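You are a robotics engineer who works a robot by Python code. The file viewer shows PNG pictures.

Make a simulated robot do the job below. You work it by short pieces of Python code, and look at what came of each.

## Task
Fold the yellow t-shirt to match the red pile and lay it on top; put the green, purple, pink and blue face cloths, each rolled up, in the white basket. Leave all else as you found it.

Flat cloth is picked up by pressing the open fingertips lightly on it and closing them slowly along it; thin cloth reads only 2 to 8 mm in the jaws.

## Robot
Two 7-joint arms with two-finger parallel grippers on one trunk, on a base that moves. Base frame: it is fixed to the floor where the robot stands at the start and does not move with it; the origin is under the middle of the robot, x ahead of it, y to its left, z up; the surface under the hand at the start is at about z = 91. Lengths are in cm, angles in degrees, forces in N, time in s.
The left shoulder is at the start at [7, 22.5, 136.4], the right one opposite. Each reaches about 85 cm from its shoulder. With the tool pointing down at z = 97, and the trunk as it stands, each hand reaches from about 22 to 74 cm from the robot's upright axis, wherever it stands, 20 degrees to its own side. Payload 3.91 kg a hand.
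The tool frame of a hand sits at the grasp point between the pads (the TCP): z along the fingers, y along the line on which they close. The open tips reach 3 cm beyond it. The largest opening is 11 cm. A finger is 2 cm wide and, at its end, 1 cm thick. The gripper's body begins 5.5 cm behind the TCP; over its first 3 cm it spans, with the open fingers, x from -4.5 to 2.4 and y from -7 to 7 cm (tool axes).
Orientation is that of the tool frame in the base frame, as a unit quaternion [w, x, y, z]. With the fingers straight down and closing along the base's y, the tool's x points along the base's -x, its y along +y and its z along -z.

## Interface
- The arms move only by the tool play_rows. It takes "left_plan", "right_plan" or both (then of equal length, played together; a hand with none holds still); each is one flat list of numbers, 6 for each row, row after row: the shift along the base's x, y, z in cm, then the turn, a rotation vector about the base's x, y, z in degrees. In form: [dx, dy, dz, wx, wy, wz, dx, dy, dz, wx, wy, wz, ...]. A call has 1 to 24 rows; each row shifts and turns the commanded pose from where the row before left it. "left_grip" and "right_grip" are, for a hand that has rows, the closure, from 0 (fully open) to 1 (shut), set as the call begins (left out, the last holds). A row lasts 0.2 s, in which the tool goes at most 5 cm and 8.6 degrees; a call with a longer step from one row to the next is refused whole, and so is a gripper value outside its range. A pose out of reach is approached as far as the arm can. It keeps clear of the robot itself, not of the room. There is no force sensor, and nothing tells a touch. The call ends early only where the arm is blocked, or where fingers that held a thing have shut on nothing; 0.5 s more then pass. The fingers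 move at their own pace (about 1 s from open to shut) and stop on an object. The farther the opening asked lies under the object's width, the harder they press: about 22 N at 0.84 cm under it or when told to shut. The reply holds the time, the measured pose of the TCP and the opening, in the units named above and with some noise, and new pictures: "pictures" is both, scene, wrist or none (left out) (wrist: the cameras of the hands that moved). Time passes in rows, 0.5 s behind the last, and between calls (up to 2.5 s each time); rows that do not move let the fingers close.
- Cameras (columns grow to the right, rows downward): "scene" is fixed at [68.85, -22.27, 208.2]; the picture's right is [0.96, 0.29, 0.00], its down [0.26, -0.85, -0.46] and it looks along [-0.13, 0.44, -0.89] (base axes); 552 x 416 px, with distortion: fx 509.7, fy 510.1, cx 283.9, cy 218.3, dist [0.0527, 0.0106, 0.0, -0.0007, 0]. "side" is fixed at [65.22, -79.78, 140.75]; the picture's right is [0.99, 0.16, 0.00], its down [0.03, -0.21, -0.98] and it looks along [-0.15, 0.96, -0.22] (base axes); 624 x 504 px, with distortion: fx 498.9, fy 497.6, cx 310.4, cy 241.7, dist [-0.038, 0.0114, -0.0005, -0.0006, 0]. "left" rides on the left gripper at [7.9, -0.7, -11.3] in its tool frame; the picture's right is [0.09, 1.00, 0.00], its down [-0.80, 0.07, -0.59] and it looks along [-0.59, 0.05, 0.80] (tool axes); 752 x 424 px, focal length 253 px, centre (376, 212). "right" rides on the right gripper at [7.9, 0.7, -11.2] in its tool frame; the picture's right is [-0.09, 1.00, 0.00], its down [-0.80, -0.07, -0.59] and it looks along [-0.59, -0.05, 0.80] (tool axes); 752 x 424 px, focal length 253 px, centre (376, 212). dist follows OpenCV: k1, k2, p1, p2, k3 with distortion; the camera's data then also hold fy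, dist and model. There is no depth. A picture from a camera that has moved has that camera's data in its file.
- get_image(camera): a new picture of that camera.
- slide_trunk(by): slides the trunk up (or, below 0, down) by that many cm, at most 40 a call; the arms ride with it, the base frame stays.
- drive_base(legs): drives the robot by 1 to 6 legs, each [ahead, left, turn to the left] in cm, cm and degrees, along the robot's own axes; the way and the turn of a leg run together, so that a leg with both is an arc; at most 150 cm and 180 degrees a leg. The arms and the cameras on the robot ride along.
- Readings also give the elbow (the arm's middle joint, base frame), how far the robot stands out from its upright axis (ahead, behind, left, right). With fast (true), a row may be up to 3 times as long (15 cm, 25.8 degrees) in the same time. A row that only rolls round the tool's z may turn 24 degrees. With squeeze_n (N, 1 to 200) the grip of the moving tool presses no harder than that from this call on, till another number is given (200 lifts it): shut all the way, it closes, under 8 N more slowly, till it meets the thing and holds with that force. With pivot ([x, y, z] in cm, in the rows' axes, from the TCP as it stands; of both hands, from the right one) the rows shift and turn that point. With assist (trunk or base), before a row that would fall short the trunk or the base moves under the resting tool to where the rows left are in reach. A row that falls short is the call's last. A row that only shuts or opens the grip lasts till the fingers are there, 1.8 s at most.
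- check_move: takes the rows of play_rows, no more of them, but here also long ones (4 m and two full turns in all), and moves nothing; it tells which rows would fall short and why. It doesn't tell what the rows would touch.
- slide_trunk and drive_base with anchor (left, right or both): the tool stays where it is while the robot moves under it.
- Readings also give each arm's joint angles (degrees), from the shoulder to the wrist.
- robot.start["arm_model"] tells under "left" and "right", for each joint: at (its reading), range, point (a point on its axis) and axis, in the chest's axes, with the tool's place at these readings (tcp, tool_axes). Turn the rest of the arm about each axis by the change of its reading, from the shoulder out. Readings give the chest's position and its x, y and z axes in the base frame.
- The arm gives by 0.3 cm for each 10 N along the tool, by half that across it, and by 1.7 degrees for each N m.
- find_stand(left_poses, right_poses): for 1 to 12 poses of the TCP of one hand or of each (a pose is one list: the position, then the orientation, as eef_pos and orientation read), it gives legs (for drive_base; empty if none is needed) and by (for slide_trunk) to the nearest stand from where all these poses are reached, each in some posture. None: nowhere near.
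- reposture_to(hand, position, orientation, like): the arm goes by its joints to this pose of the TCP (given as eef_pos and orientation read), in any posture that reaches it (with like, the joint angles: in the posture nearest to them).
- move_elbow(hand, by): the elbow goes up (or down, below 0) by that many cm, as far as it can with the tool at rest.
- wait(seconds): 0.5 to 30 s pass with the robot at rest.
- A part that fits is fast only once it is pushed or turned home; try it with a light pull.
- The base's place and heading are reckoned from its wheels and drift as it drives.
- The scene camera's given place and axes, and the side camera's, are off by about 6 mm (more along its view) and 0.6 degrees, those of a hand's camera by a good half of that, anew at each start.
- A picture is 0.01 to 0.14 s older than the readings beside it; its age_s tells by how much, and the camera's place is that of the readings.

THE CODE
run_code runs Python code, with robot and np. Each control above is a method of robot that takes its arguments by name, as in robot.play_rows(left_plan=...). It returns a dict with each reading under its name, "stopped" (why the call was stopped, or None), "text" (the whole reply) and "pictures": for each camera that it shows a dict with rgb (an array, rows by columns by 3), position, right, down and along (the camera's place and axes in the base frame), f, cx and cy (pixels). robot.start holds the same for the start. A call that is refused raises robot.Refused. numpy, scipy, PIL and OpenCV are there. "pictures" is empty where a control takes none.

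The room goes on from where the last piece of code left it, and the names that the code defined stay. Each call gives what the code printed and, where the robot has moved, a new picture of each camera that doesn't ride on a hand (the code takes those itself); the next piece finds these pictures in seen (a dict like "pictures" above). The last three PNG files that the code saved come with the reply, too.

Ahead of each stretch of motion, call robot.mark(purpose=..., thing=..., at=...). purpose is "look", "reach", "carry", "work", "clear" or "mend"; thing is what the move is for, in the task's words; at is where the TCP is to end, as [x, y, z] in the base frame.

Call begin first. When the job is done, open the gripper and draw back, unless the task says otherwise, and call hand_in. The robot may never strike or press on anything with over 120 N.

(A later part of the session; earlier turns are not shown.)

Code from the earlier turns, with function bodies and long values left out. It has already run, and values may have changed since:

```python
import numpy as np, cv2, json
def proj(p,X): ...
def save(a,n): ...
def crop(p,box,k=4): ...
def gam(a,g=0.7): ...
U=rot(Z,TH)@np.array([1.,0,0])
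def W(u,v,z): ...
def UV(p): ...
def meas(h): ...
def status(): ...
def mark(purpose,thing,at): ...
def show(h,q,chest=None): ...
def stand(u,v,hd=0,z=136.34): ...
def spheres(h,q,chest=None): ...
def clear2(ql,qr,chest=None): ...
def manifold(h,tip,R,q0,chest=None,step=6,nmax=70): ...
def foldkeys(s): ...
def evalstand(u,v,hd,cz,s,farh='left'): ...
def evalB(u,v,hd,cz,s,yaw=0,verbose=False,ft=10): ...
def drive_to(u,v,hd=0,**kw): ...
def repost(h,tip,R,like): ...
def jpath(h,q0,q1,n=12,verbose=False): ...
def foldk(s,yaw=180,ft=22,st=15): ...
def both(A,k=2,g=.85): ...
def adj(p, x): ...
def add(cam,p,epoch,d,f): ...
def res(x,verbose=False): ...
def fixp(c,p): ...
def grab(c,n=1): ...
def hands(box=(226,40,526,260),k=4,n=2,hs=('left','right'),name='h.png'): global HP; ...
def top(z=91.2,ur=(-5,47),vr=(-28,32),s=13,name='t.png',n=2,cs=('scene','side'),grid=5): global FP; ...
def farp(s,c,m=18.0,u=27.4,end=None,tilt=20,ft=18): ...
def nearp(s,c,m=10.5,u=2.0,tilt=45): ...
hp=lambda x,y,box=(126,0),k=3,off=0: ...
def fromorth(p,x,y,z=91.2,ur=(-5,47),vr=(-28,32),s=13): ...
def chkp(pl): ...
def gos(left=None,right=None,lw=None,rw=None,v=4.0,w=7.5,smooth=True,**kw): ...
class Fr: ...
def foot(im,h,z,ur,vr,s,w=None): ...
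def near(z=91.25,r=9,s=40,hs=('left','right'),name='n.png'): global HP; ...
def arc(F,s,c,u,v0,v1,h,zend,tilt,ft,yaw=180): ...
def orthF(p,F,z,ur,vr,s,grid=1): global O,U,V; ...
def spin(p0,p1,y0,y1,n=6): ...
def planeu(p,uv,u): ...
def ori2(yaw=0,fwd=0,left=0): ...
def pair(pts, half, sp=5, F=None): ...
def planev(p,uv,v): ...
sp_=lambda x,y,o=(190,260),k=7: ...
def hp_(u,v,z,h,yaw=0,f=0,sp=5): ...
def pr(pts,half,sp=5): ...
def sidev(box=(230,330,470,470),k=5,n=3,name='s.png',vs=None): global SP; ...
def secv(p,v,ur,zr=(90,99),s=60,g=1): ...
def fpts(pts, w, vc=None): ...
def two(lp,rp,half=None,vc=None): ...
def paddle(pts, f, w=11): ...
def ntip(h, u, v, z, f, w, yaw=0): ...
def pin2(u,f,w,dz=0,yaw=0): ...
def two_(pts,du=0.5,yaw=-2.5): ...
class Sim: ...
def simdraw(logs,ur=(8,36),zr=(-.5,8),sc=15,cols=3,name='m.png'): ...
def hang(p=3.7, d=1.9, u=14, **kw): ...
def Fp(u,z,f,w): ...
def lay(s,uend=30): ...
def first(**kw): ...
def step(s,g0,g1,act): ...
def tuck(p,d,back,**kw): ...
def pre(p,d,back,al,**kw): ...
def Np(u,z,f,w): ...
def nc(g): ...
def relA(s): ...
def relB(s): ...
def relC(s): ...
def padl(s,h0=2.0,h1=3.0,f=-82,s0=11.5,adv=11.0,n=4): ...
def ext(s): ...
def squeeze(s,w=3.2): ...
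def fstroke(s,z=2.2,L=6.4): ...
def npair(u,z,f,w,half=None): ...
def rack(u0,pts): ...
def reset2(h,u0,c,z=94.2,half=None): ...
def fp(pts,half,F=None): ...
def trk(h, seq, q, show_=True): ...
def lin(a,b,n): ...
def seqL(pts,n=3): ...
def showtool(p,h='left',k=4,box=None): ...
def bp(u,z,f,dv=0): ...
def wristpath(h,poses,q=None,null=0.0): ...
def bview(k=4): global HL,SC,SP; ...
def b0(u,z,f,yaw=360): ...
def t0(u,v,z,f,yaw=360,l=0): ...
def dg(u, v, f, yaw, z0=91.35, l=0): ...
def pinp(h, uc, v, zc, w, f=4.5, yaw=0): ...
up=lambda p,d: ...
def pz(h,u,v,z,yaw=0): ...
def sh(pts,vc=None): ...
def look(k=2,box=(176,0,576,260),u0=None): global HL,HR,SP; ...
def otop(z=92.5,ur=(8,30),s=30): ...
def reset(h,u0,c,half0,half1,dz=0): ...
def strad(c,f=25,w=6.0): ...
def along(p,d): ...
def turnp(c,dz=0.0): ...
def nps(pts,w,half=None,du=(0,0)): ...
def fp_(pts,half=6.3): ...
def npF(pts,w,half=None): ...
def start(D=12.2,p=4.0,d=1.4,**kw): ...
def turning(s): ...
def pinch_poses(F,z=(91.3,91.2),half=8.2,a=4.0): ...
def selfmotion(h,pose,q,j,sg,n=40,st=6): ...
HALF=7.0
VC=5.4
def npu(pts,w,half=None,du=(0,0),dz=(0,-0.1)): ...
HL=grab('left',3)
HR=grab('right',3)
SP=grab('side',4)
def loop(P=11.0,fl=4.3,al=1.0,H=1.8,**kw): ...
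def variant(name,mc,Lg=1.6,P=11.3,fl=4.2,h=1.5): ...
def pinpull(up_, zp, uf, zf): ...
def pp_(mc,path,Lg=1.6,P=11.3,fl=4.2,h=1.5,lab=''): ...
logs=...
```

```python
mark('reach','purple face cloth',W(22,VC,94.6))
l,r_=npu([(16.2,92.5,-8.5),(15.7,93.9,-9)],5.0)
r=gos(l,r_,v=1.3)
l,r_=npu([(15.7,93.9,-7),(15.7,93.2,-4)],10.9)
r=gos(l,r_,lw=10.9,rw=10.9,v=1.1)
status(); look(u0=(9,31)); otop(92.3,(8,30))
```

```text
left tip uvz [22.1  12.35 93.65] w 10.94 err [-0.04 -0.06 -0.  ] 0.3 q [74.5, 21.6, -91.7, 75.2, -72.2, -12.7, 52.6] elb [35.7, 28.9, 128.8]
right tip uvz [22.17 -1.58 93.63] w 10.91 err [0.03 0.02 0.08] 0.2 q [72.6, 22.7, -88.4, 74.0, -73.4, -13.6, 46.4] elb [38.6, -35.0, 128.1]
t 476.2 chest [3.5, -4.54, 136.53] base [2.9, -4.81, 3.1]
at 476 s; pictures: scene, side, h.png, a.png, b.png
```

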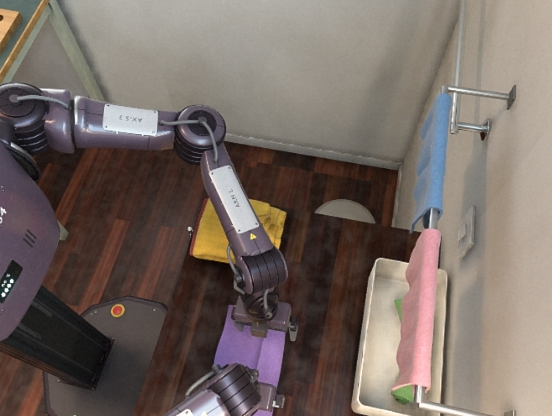

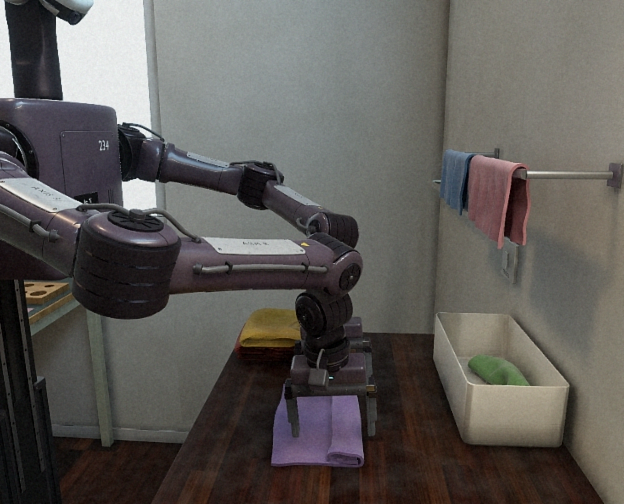

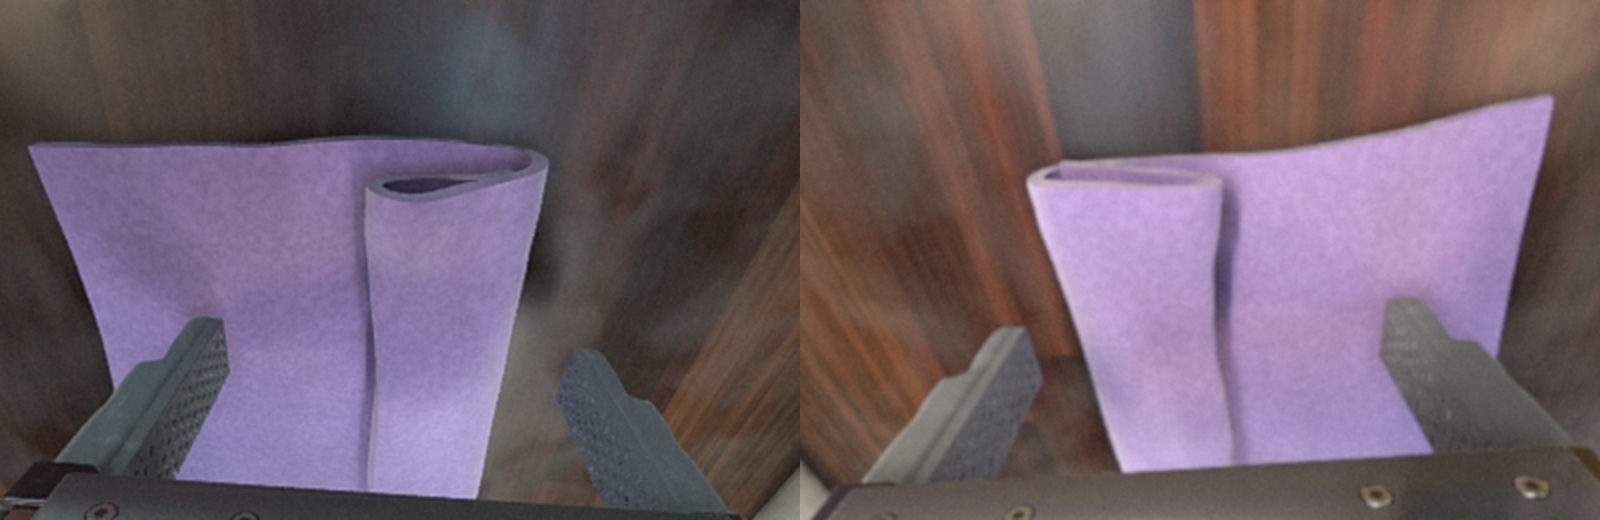

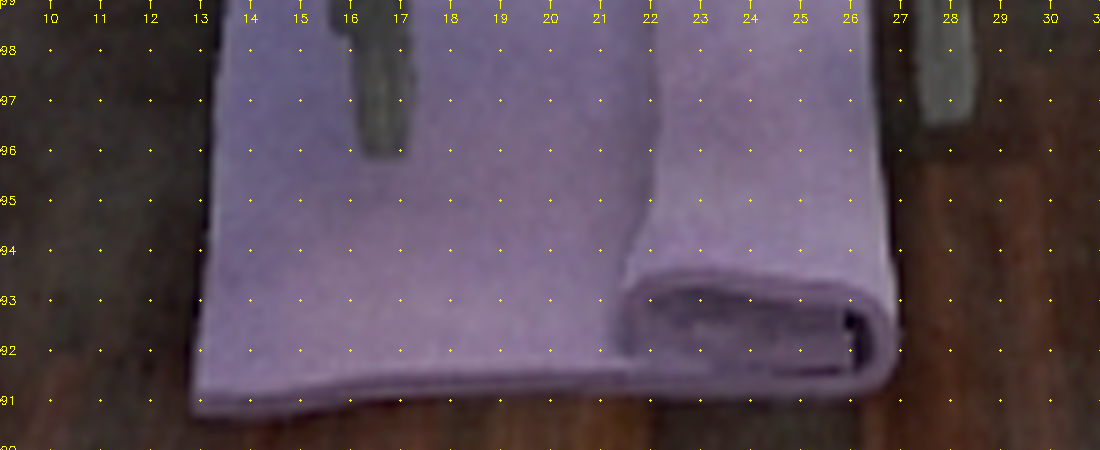

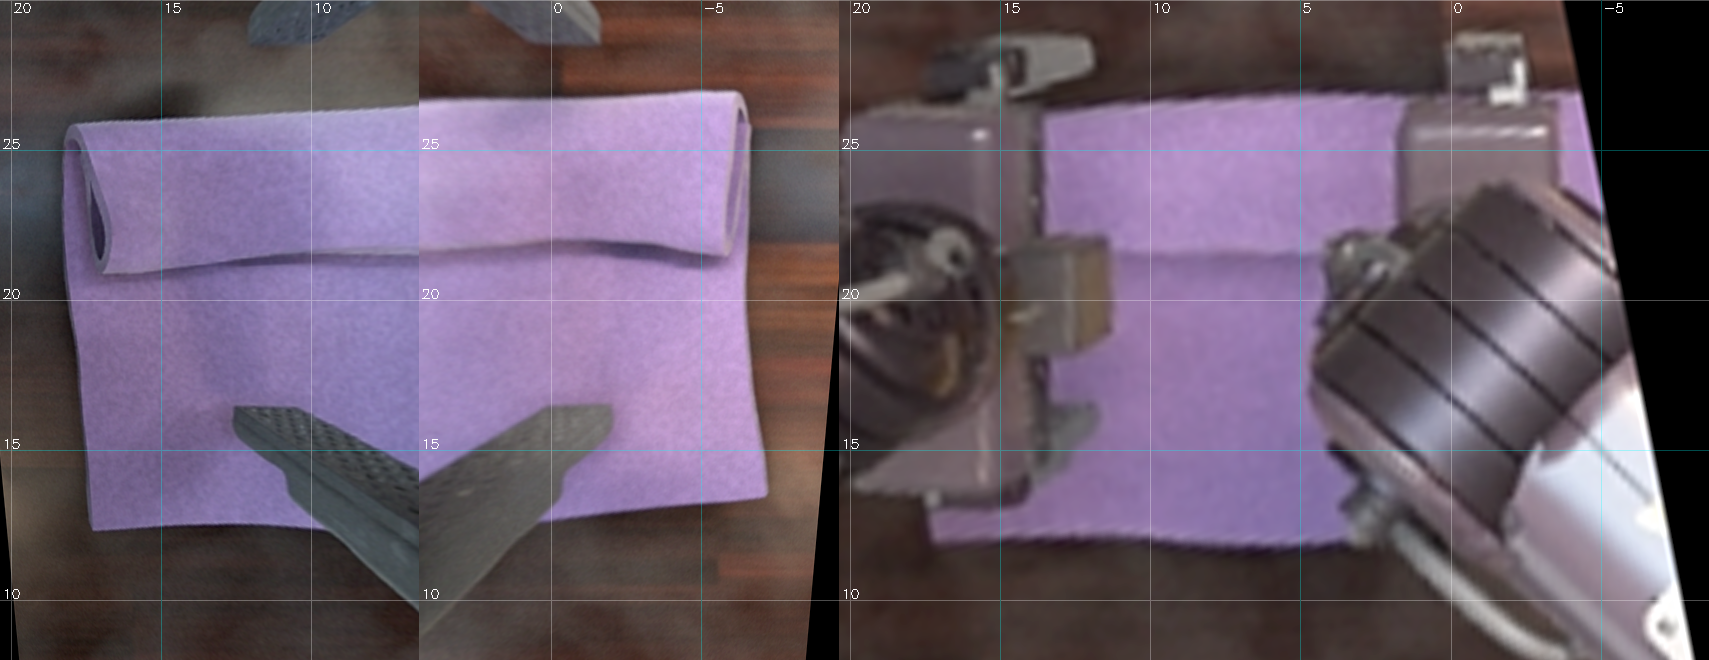

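```python
def ppose(pl_,pr_,half=None):
    # each: (pin u, far inner u, far z); pins press at 91.3 / 91.2
    half=HALF if half is None else half
    gl=pinpull(pl_[0],91.3,pl_[1],pl_[2]); gr=pinpull(pr_[0],91.2,pr_[1],pr_[2]-.05)
    return hp_(gl[0],VC+half,gl[1],'left',0,gl[2]),hp_(gr[0],VC-half,gr[1],'right',0,gr[2]),gl[3],gr[3]
bL,bR=26.0,26.7; pL,pR=bL-11.25,bR-11.25
def ppgo(du,z,v=0.7,**kw):
    du=du if np.ndim(du) else (du,du); z=z if np.ndim(z) else (z,z)
    a,b,wl,wr=ppose((pL,bL+du[0],z[0]),(pR,bR+du[1],z[1]))
    return gos([a],[b],lw=min(wl,11),rw=min(wr,11),v=v,w=5,**kw)
def zoom(c,ur=None):
    global HL,HR,SP
    HL=grab('left',2); HR=grab('right',2); SP=grab('side',3)
    out=[]
    for p,v in((HL,VC+12),(HR,VC-11.5)):
        x,y=np.array(proj(p,np.array([W(c,v,92.8)])))[0].astype(int); out.append(gam(crop(p,(x-75,y-35,x+75,y+115),4),.8))
    out.append(secv(SP,VC-12,(c-5,c+5),(90,100),60))
    save(np.hstack([o[:600] for o in out]),'h.png')
r=ppgo(0.65,91.7,v=1.3)
mark('work','purple face cloth',W(17,VC,95))
r=ppgo(-1.5,92.1,v=0.55)
status(); zoom(23)
```

```text
left tip uvz [20.12 12.4  91.84] w 8.8 err [ 0.02 -0.01  0.1 ] 0.5 q [72.0, 23.2, -92.3, 78.7, -70.5, -15.3, 53.9] elb [35.0, 29.6, 127.7]
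right tip uvz [20.87 -1.54 91.84] w 8.77 err [0.04 0.05 0.17] 0.3 q [70.2, 24.1, -89.0, 76.8, -70.9, -16.3, 46.9] elb [38.0, -35.7, 127.0]
t 478.4 chest [3.45, -4.55, 136.53] base [2.91, -4.81, 3.1]
at 478 s; pictures: scene, side, h.png
```

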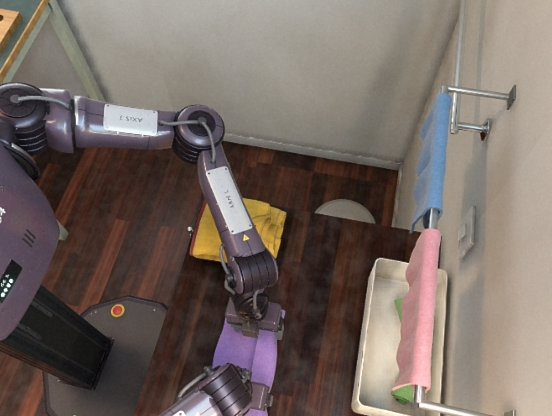

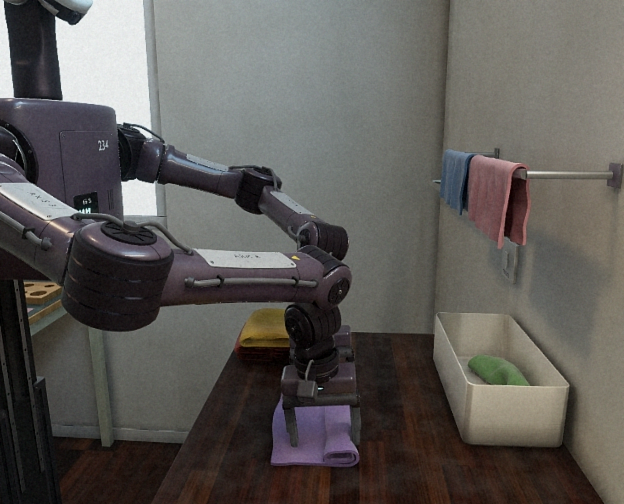

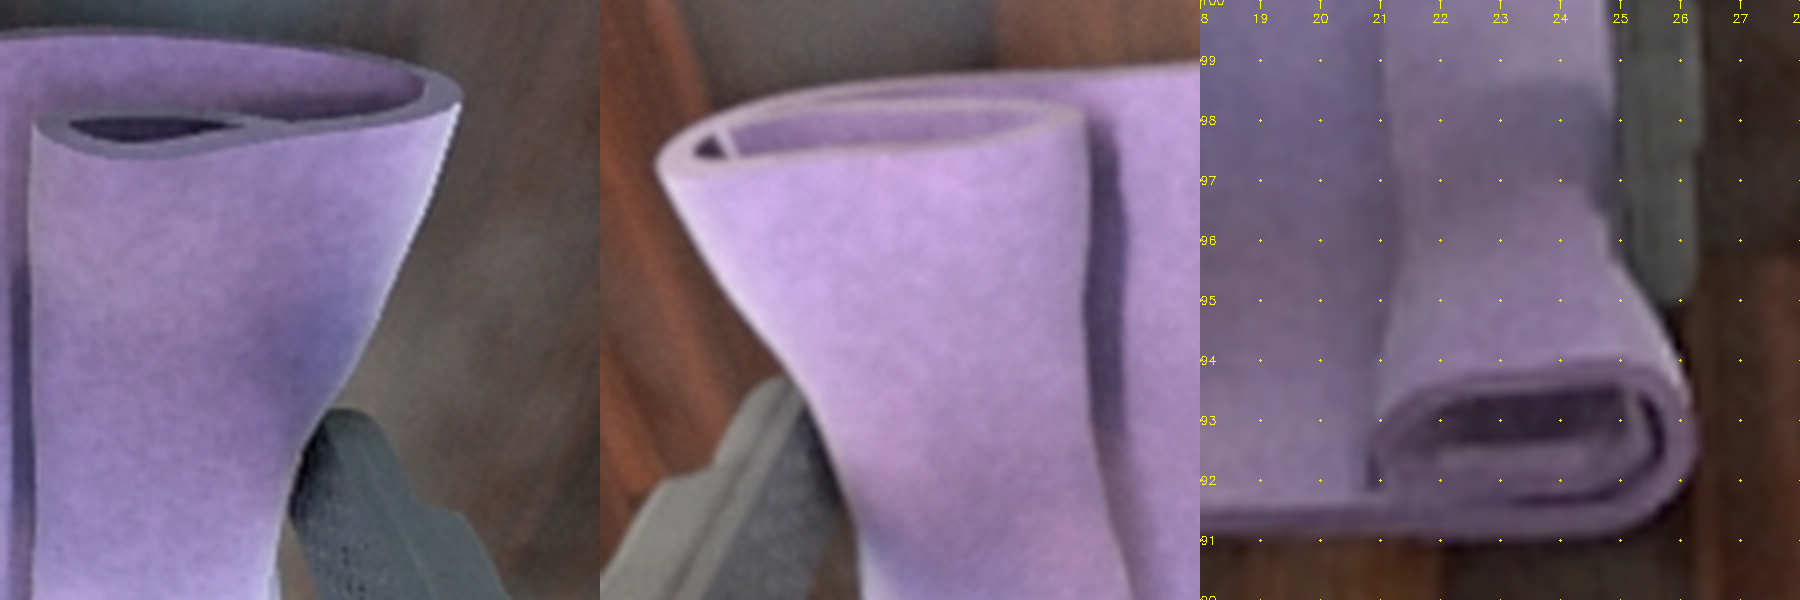

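```python
r=ppgo(-3.3,92.9,v=0.5)
status(); zoom(22)
```

```text
left tip uvz [19.22 12.41 92.32] w 6.97 err [0.01 0.01 0.12] 0.2 q [71.1, 27.5, -93.2, 88.8, -66.7, -24.0, 57.4] elb [34.0, 31.7, 127.5]
right tip uvz [19.9  -1.59 92.3 ] w 7.04 err [-0.01  0.    0.17] 0.3 q [68.9, 29.1, -89.6, 87.4, -66.6, -24.3, 50.0] elb [37.0, -38.2, 126.8]
t 479.9 chest [3.41, -4.54, 136.53] base [2.9, -4.81, 3.1]
at 480 s; pictures: scene, side, h.png
```

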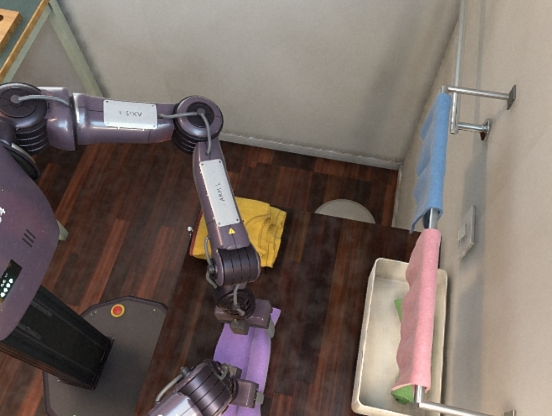

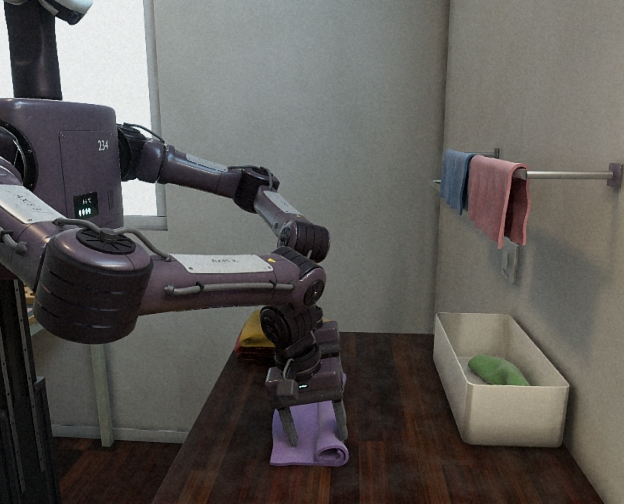

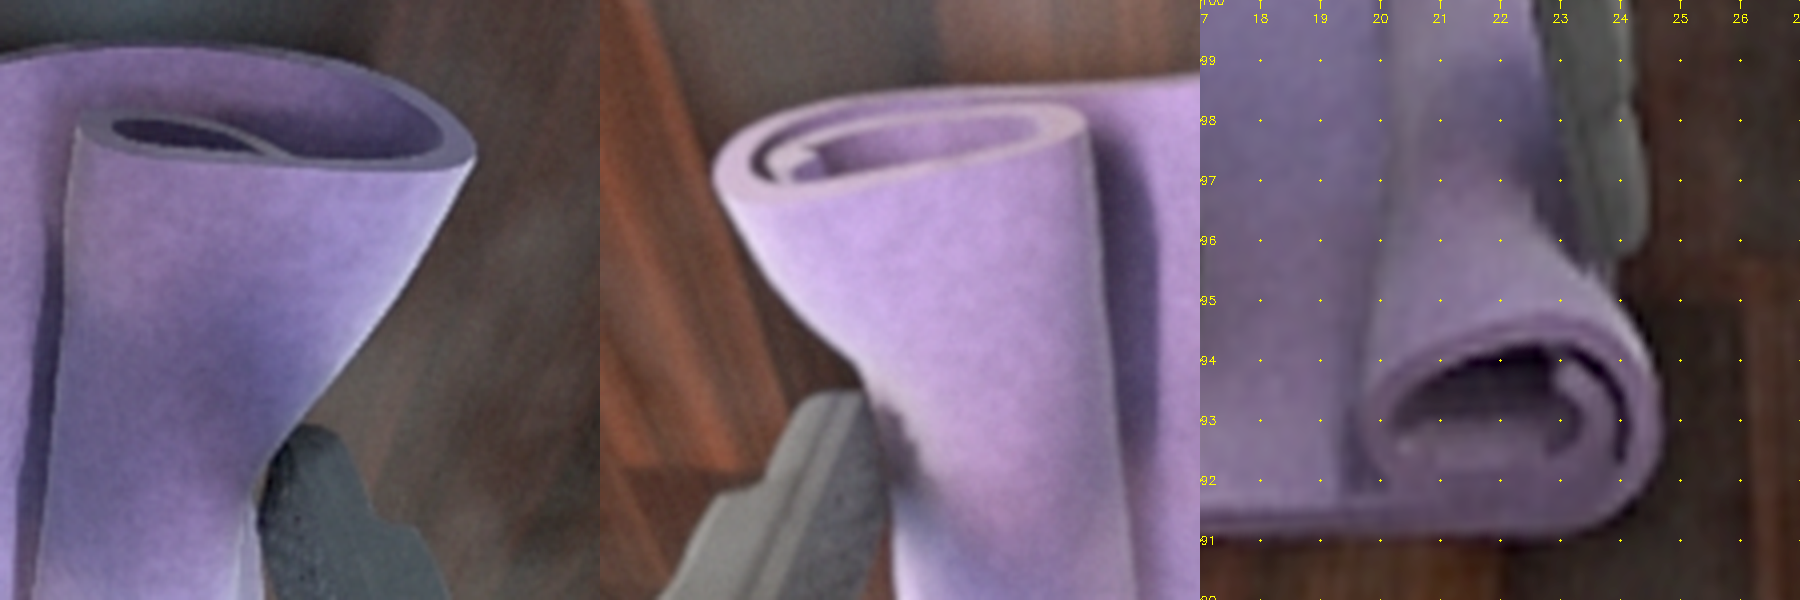

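```python
r=ppgo((-5.1,-4.9),(93.3,93.35),v=0.5)
r=ppgo((-6.7,-6.4),(93.55,93.65),v=0.5)
status(); zoom(20); otop(92.7,(8,30))
```

```text
left tip uvz [17.43 12.39 92.77] w 3.98 err [-0.05 -0.02  0.12] 0.4 q [69.8, 33.0, -98.9, 103.8, -55.8, -43.5, 59.8] elb [32.3, 34.2, 127.1]
right tip uvz [18.35 -1.59 92.81] w 4.45 err [0.02 0.   0.18] 0.4 q [66.0, 36.6, -93.9, 103.0, -53.1, -42.4, 49.1] elb [34.8, -41.8, 126.11]
t 482.5 chest [3.35, -4.55, 136.47] base [2.9, -4.81, 3.1]
at 483 s; pictures: scene, side, h.png, b.png
```

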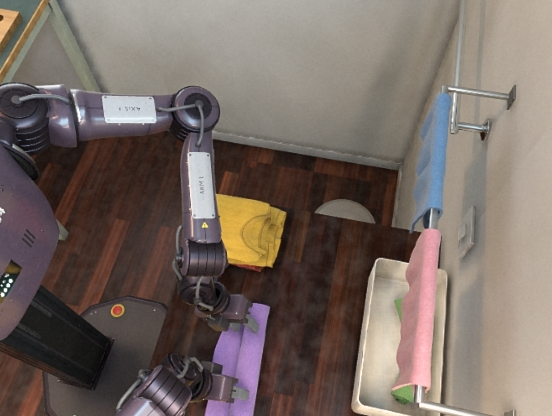

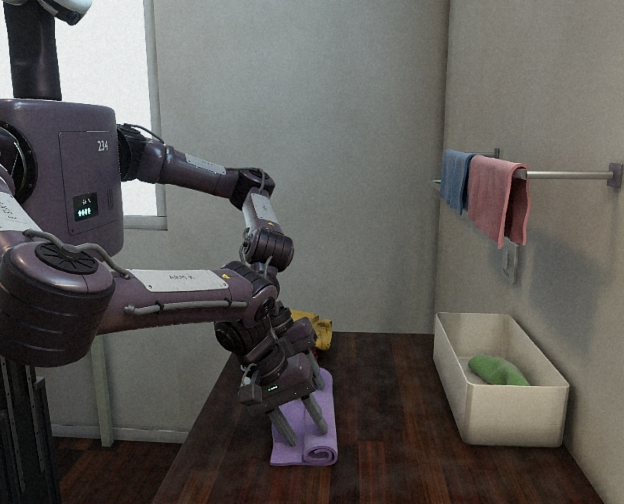

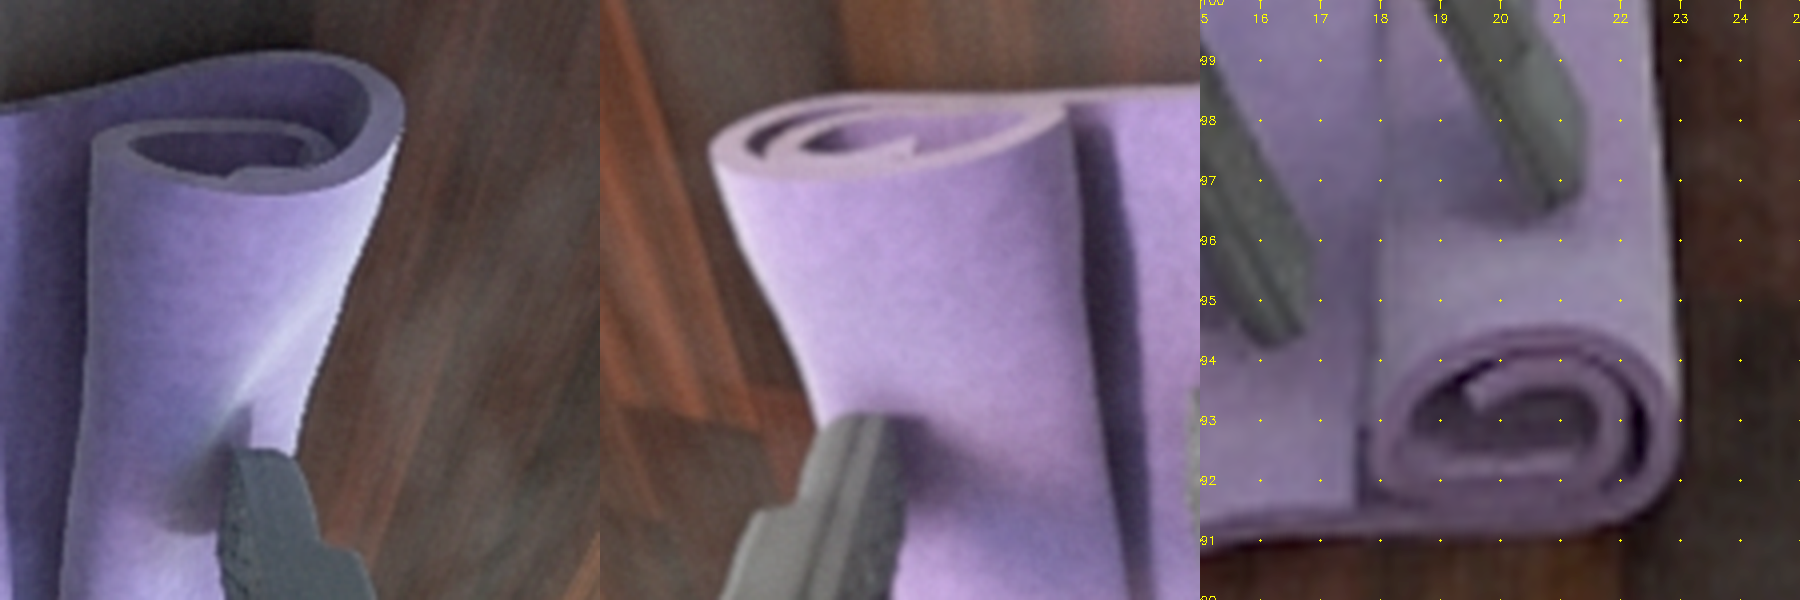

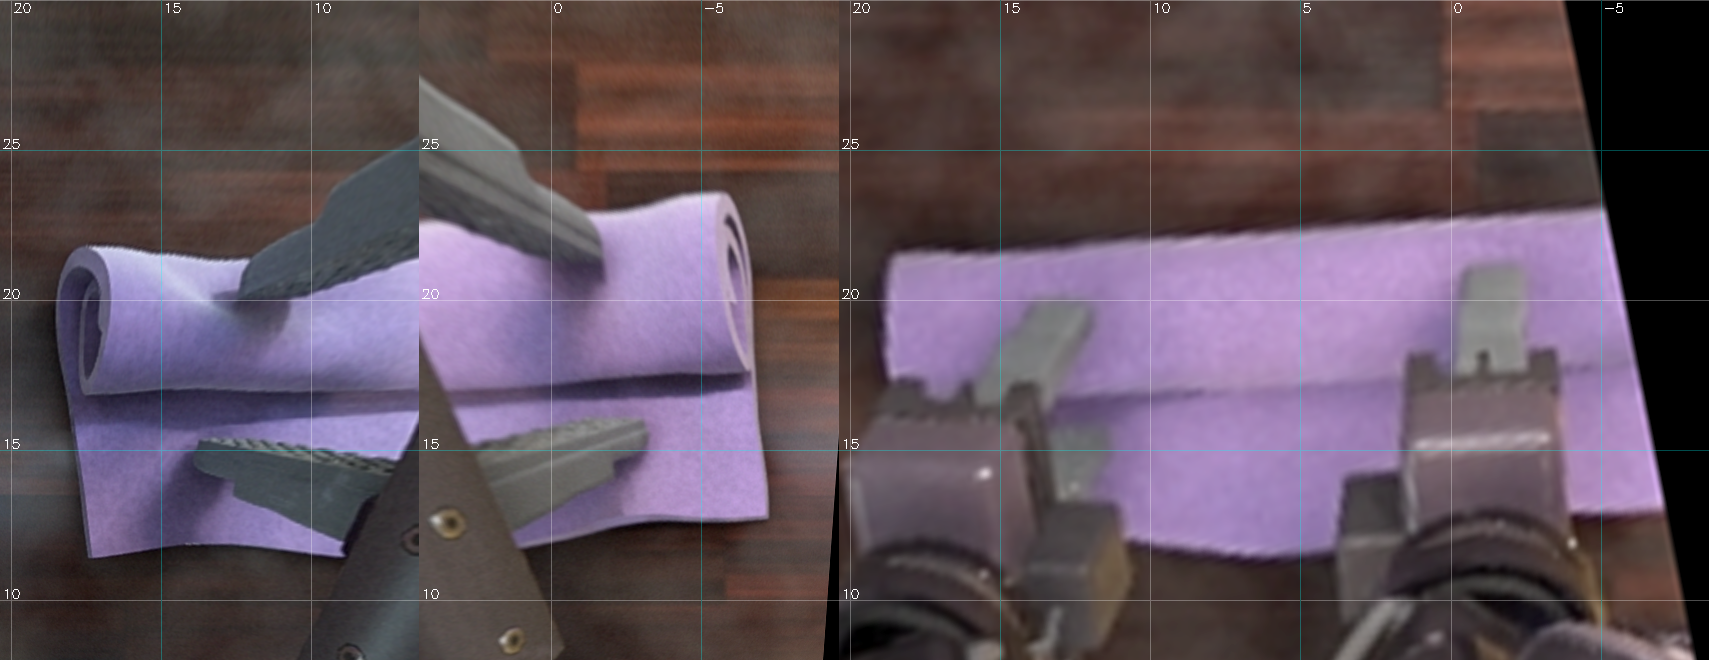

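```python
def ppreset(h,pin,far,zt=91.3):
    sg=1 if h=='left' else -1; v=VC+sg*HALF
    g=pinpull(pin,zt,far,91.75); tip=UV(meas(h)[0]+3*meas(h)[1][:,2]); R=meas(h)[1]; f0=-np.degrees(np.arcsin(R[:,2]@U))
    a=[hp_(tip[0]-.1,v,tip[2]+2.3,h,0,f0+5)]
    b=[hp_((tip[0]+g[0])/2,v,95.6,h,0,f0/2),hp_(g[0],v,94.2,h,0,g[2]-2),hp_(g[0],v,g[1],h,0,g[2])]
    return a+b,g[3]
mark('reach','purple face cloth',W(18.5,VC,94.5))
p_,w_=ppreset('right',13.15,23.9,91.2); print(w_)
r=gos(None,p_,rw=w_,v=1.5,w=7)
status(); zoom(20); otop(92.7,(8,30))
```

```text
9.764060572107534
left tip uvz [17.42 12.39 92.78] w 3.98 err [-0.06 -0.02  0.13] 0.4 q [69.8, 33.0, -98.9, 103.9, -55.8, -43.5, 59.8] elb [32.3, 34.2, 127.1]
right tip uvz [19.05 -1.54 91.69] w 9.79 err [0.02 0.07 0.18] 0.1 q [69.5, 24.7, -88.6, 78.8, -72.9, -15.9, 49.0] elb [37.8, -36.0, 126.7]
t 484.4 chest [3.37, -4.52, 136.48] base [2.9, -4.81, 3.1]
at 484 s; pictures: scene, side, h.png, b.png
```

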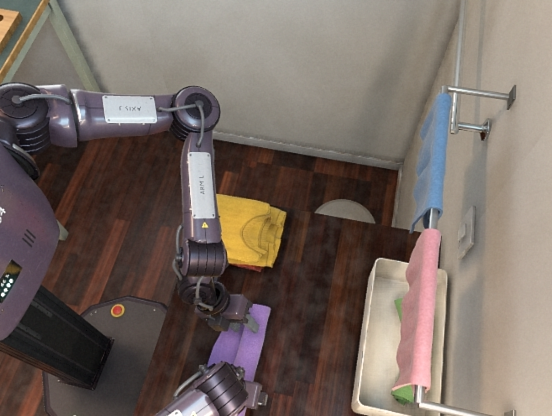

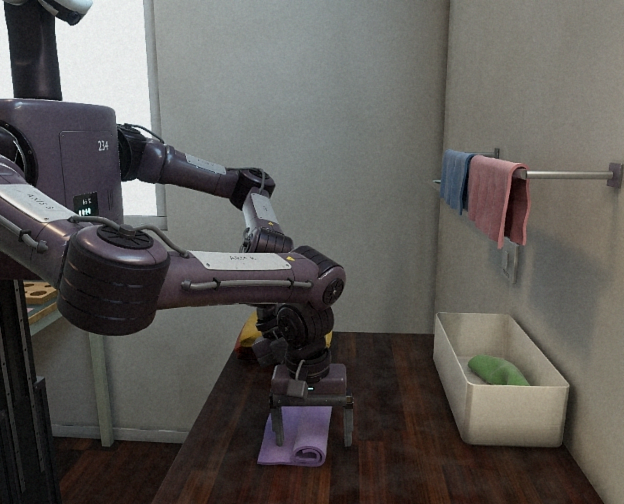

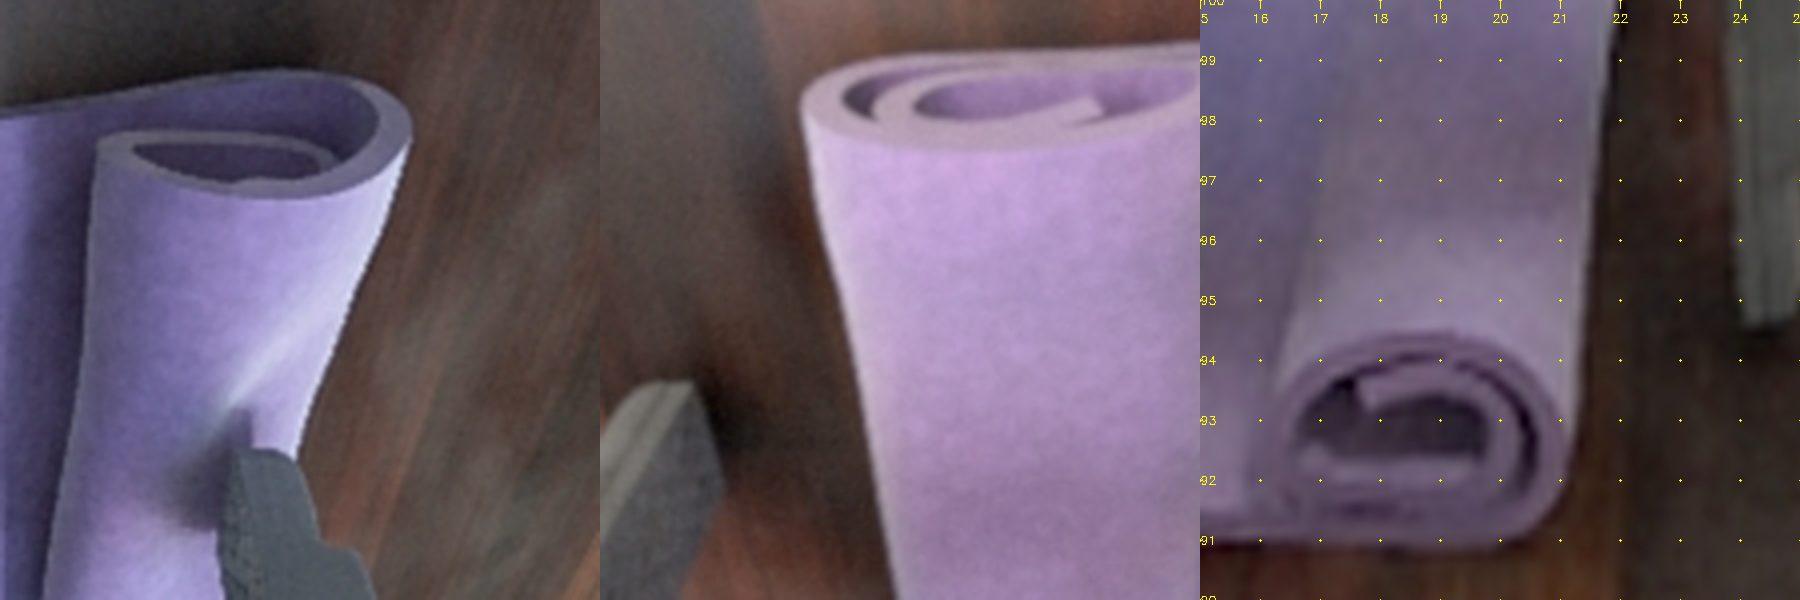

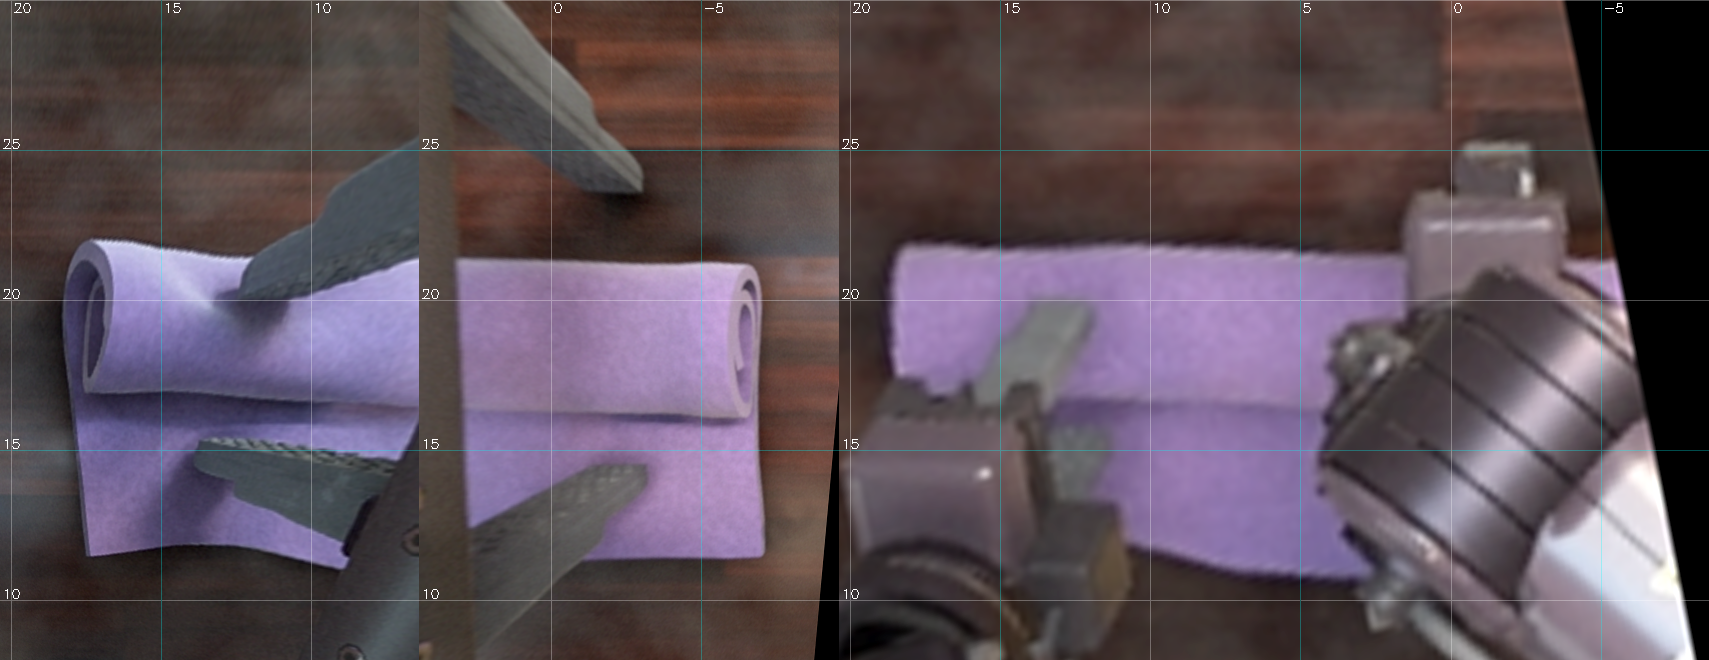

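```python
bL,bR=21.7,21.3; pL,pR=12.1,11.2
a,b,wl,wr=ppose((pL,bL+0.8,91.75),(pR,bR+0.6,91.75)); print(wl,wr)
r=gos([hp_(17.3,VC+HALF,95.0,'left',0,-22)],[hp_(18.3,VC-HALF,92.5,'right',0,-3)],v=1.3,w=7)
r=gos([hp_(17.6,VC+HALF,95.3,'left',0,-10),up(a,2.0),a],[up(b,1.0),up(b,0.7),b],lw=wl,rw=wr,v=1.2,w=7)
status(); zoom(19); otop(92.7,(6,28))
```

```text
9.409731024382907 9.711675872616762
left tip uvz [17.8  12.35 91.69] w 9.43 err [ 0.01 -0.05  0.15] 0.3 q [70.8, 24.4, -91.4, 82.1, -72.3, -15.4, 56.3] elb [34.6, 30.2, 127.2]
right tip uvz [17.07 -1.58 91.61] w 8.77 err [0.03 0.01 0.13] 0.3 q [68.4, 26.9, -88.2, 83.6, -73.4, -17.1, 51.3] elb [37.3, -37.1, 126.3]
t 487.3 chest [3.38, -4.54, 136.47] base [2.9, -4.81, 3.1]
at 488 s; pictures: scene, side, h.png, b.png
```

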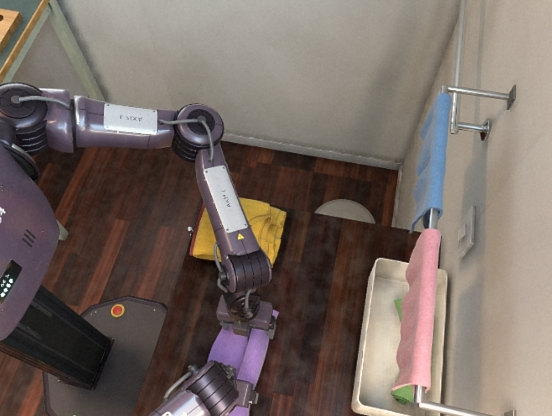

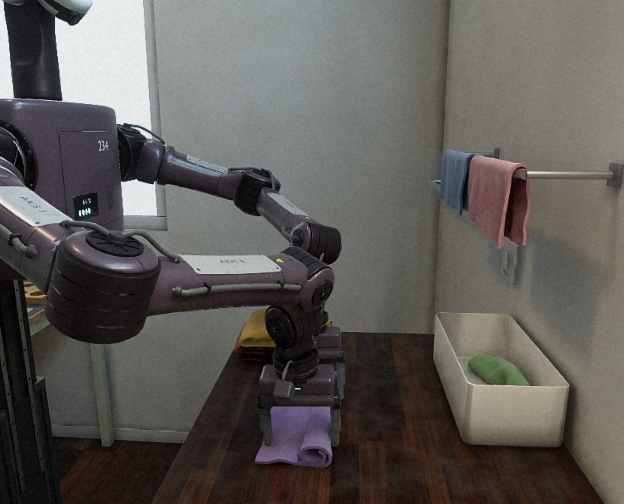

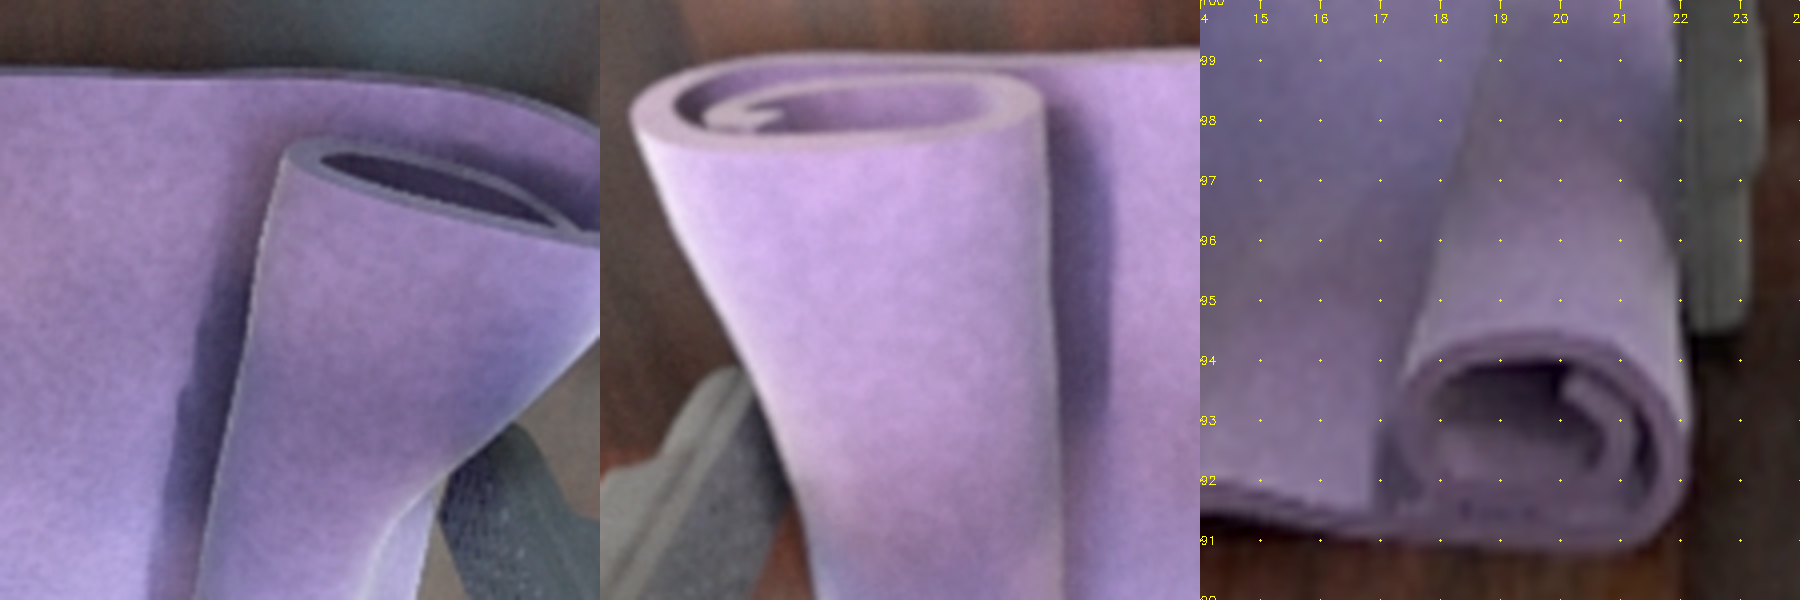

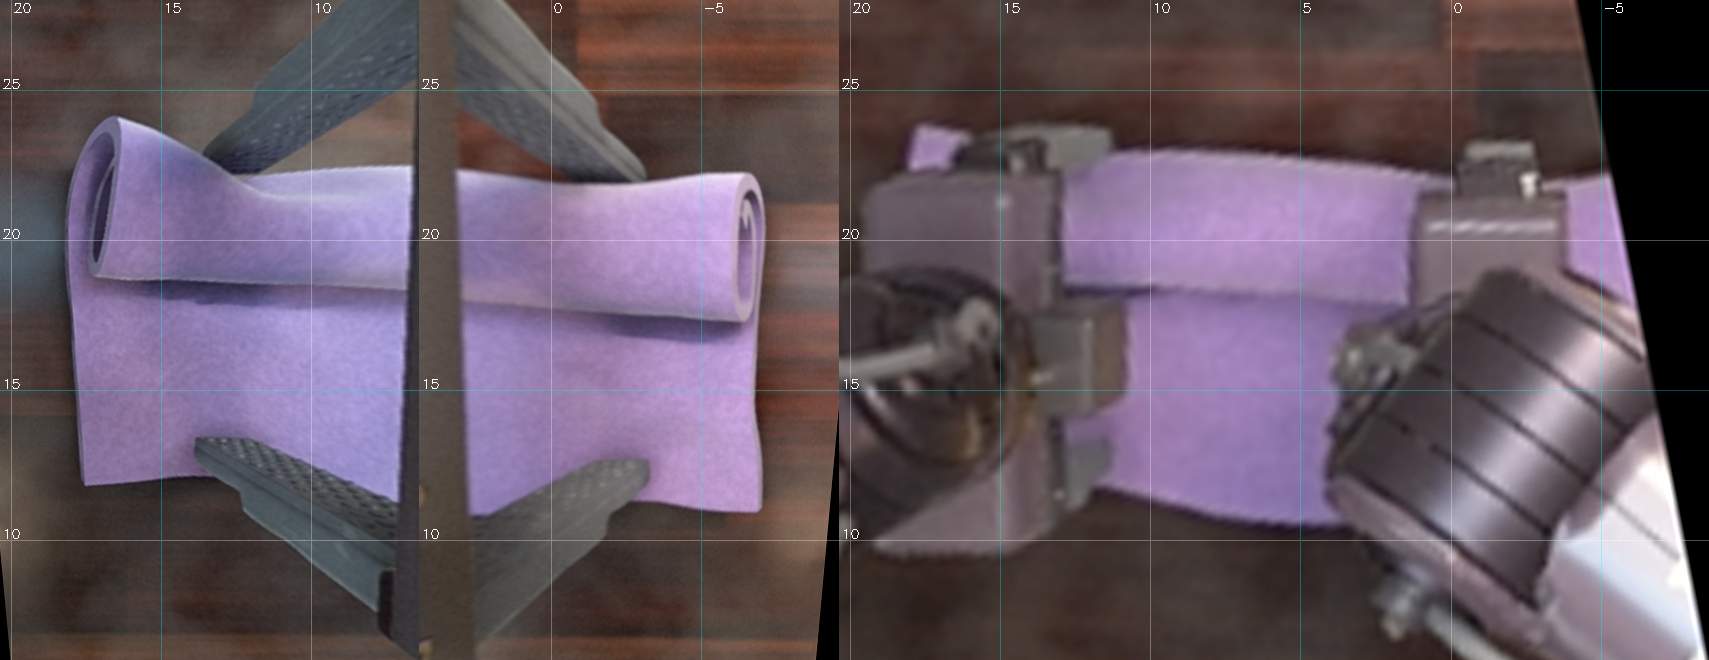

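```python
mark('work','purple face cloth',W(13.3,VC,95))
bL,bR=22.5,21.5; pL,pR=12.1,11.6
r=ppgo(-0.9,(92.55,92.5),v=0.5)
r=ppgo(-2.6,(93.25,93.3),v=0.5)
status(); zoom(18.5)
```

```text
left tip uvz [16.5  12.36 92.53] w 6.97 err [ 0.01 -0.03  0.13] 0.4 q [70.7, 30.4, -94.6, 97.3, -65.8, -29.0, 61.9] elb [33.2, 33.0, 127.4]
right tip uvz [15.71 -1.57 92.53] w 6.5 err [-0.01  0.    0.17] 0.5 q [66.3, 34.4, -90.0, 100.2, -65.5, -32.3, 55.2] elb [35.5, -40.7, 126.0]
t 490.2 chest [3.35, -4.56, 136.41] base [2.91, -4.81, 3.1]
at 490 s; pictures: scene, side, h.png
```

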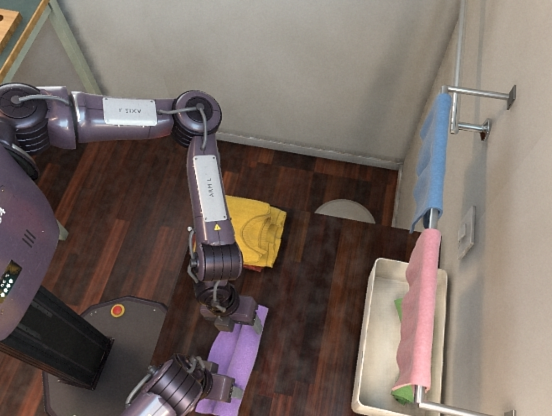

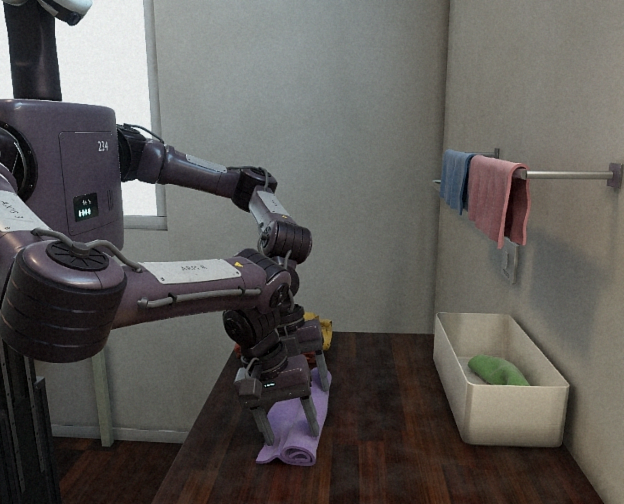

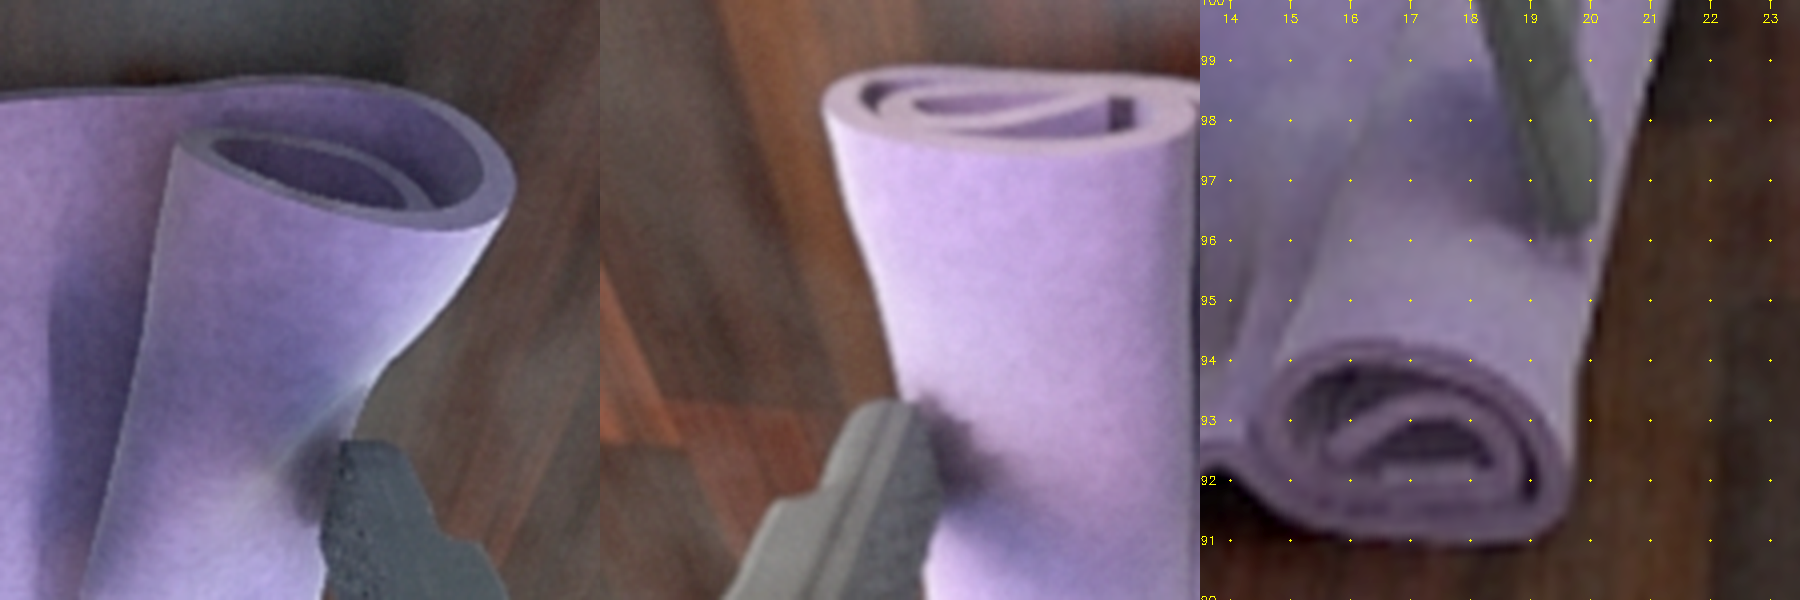

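```python
otop(92.7,(6,28)); save(secv(SP,VC-12,(8,24),(90,97),70),'a.png')
```

```text
at 490 s; pictures: b.png, a.png
```

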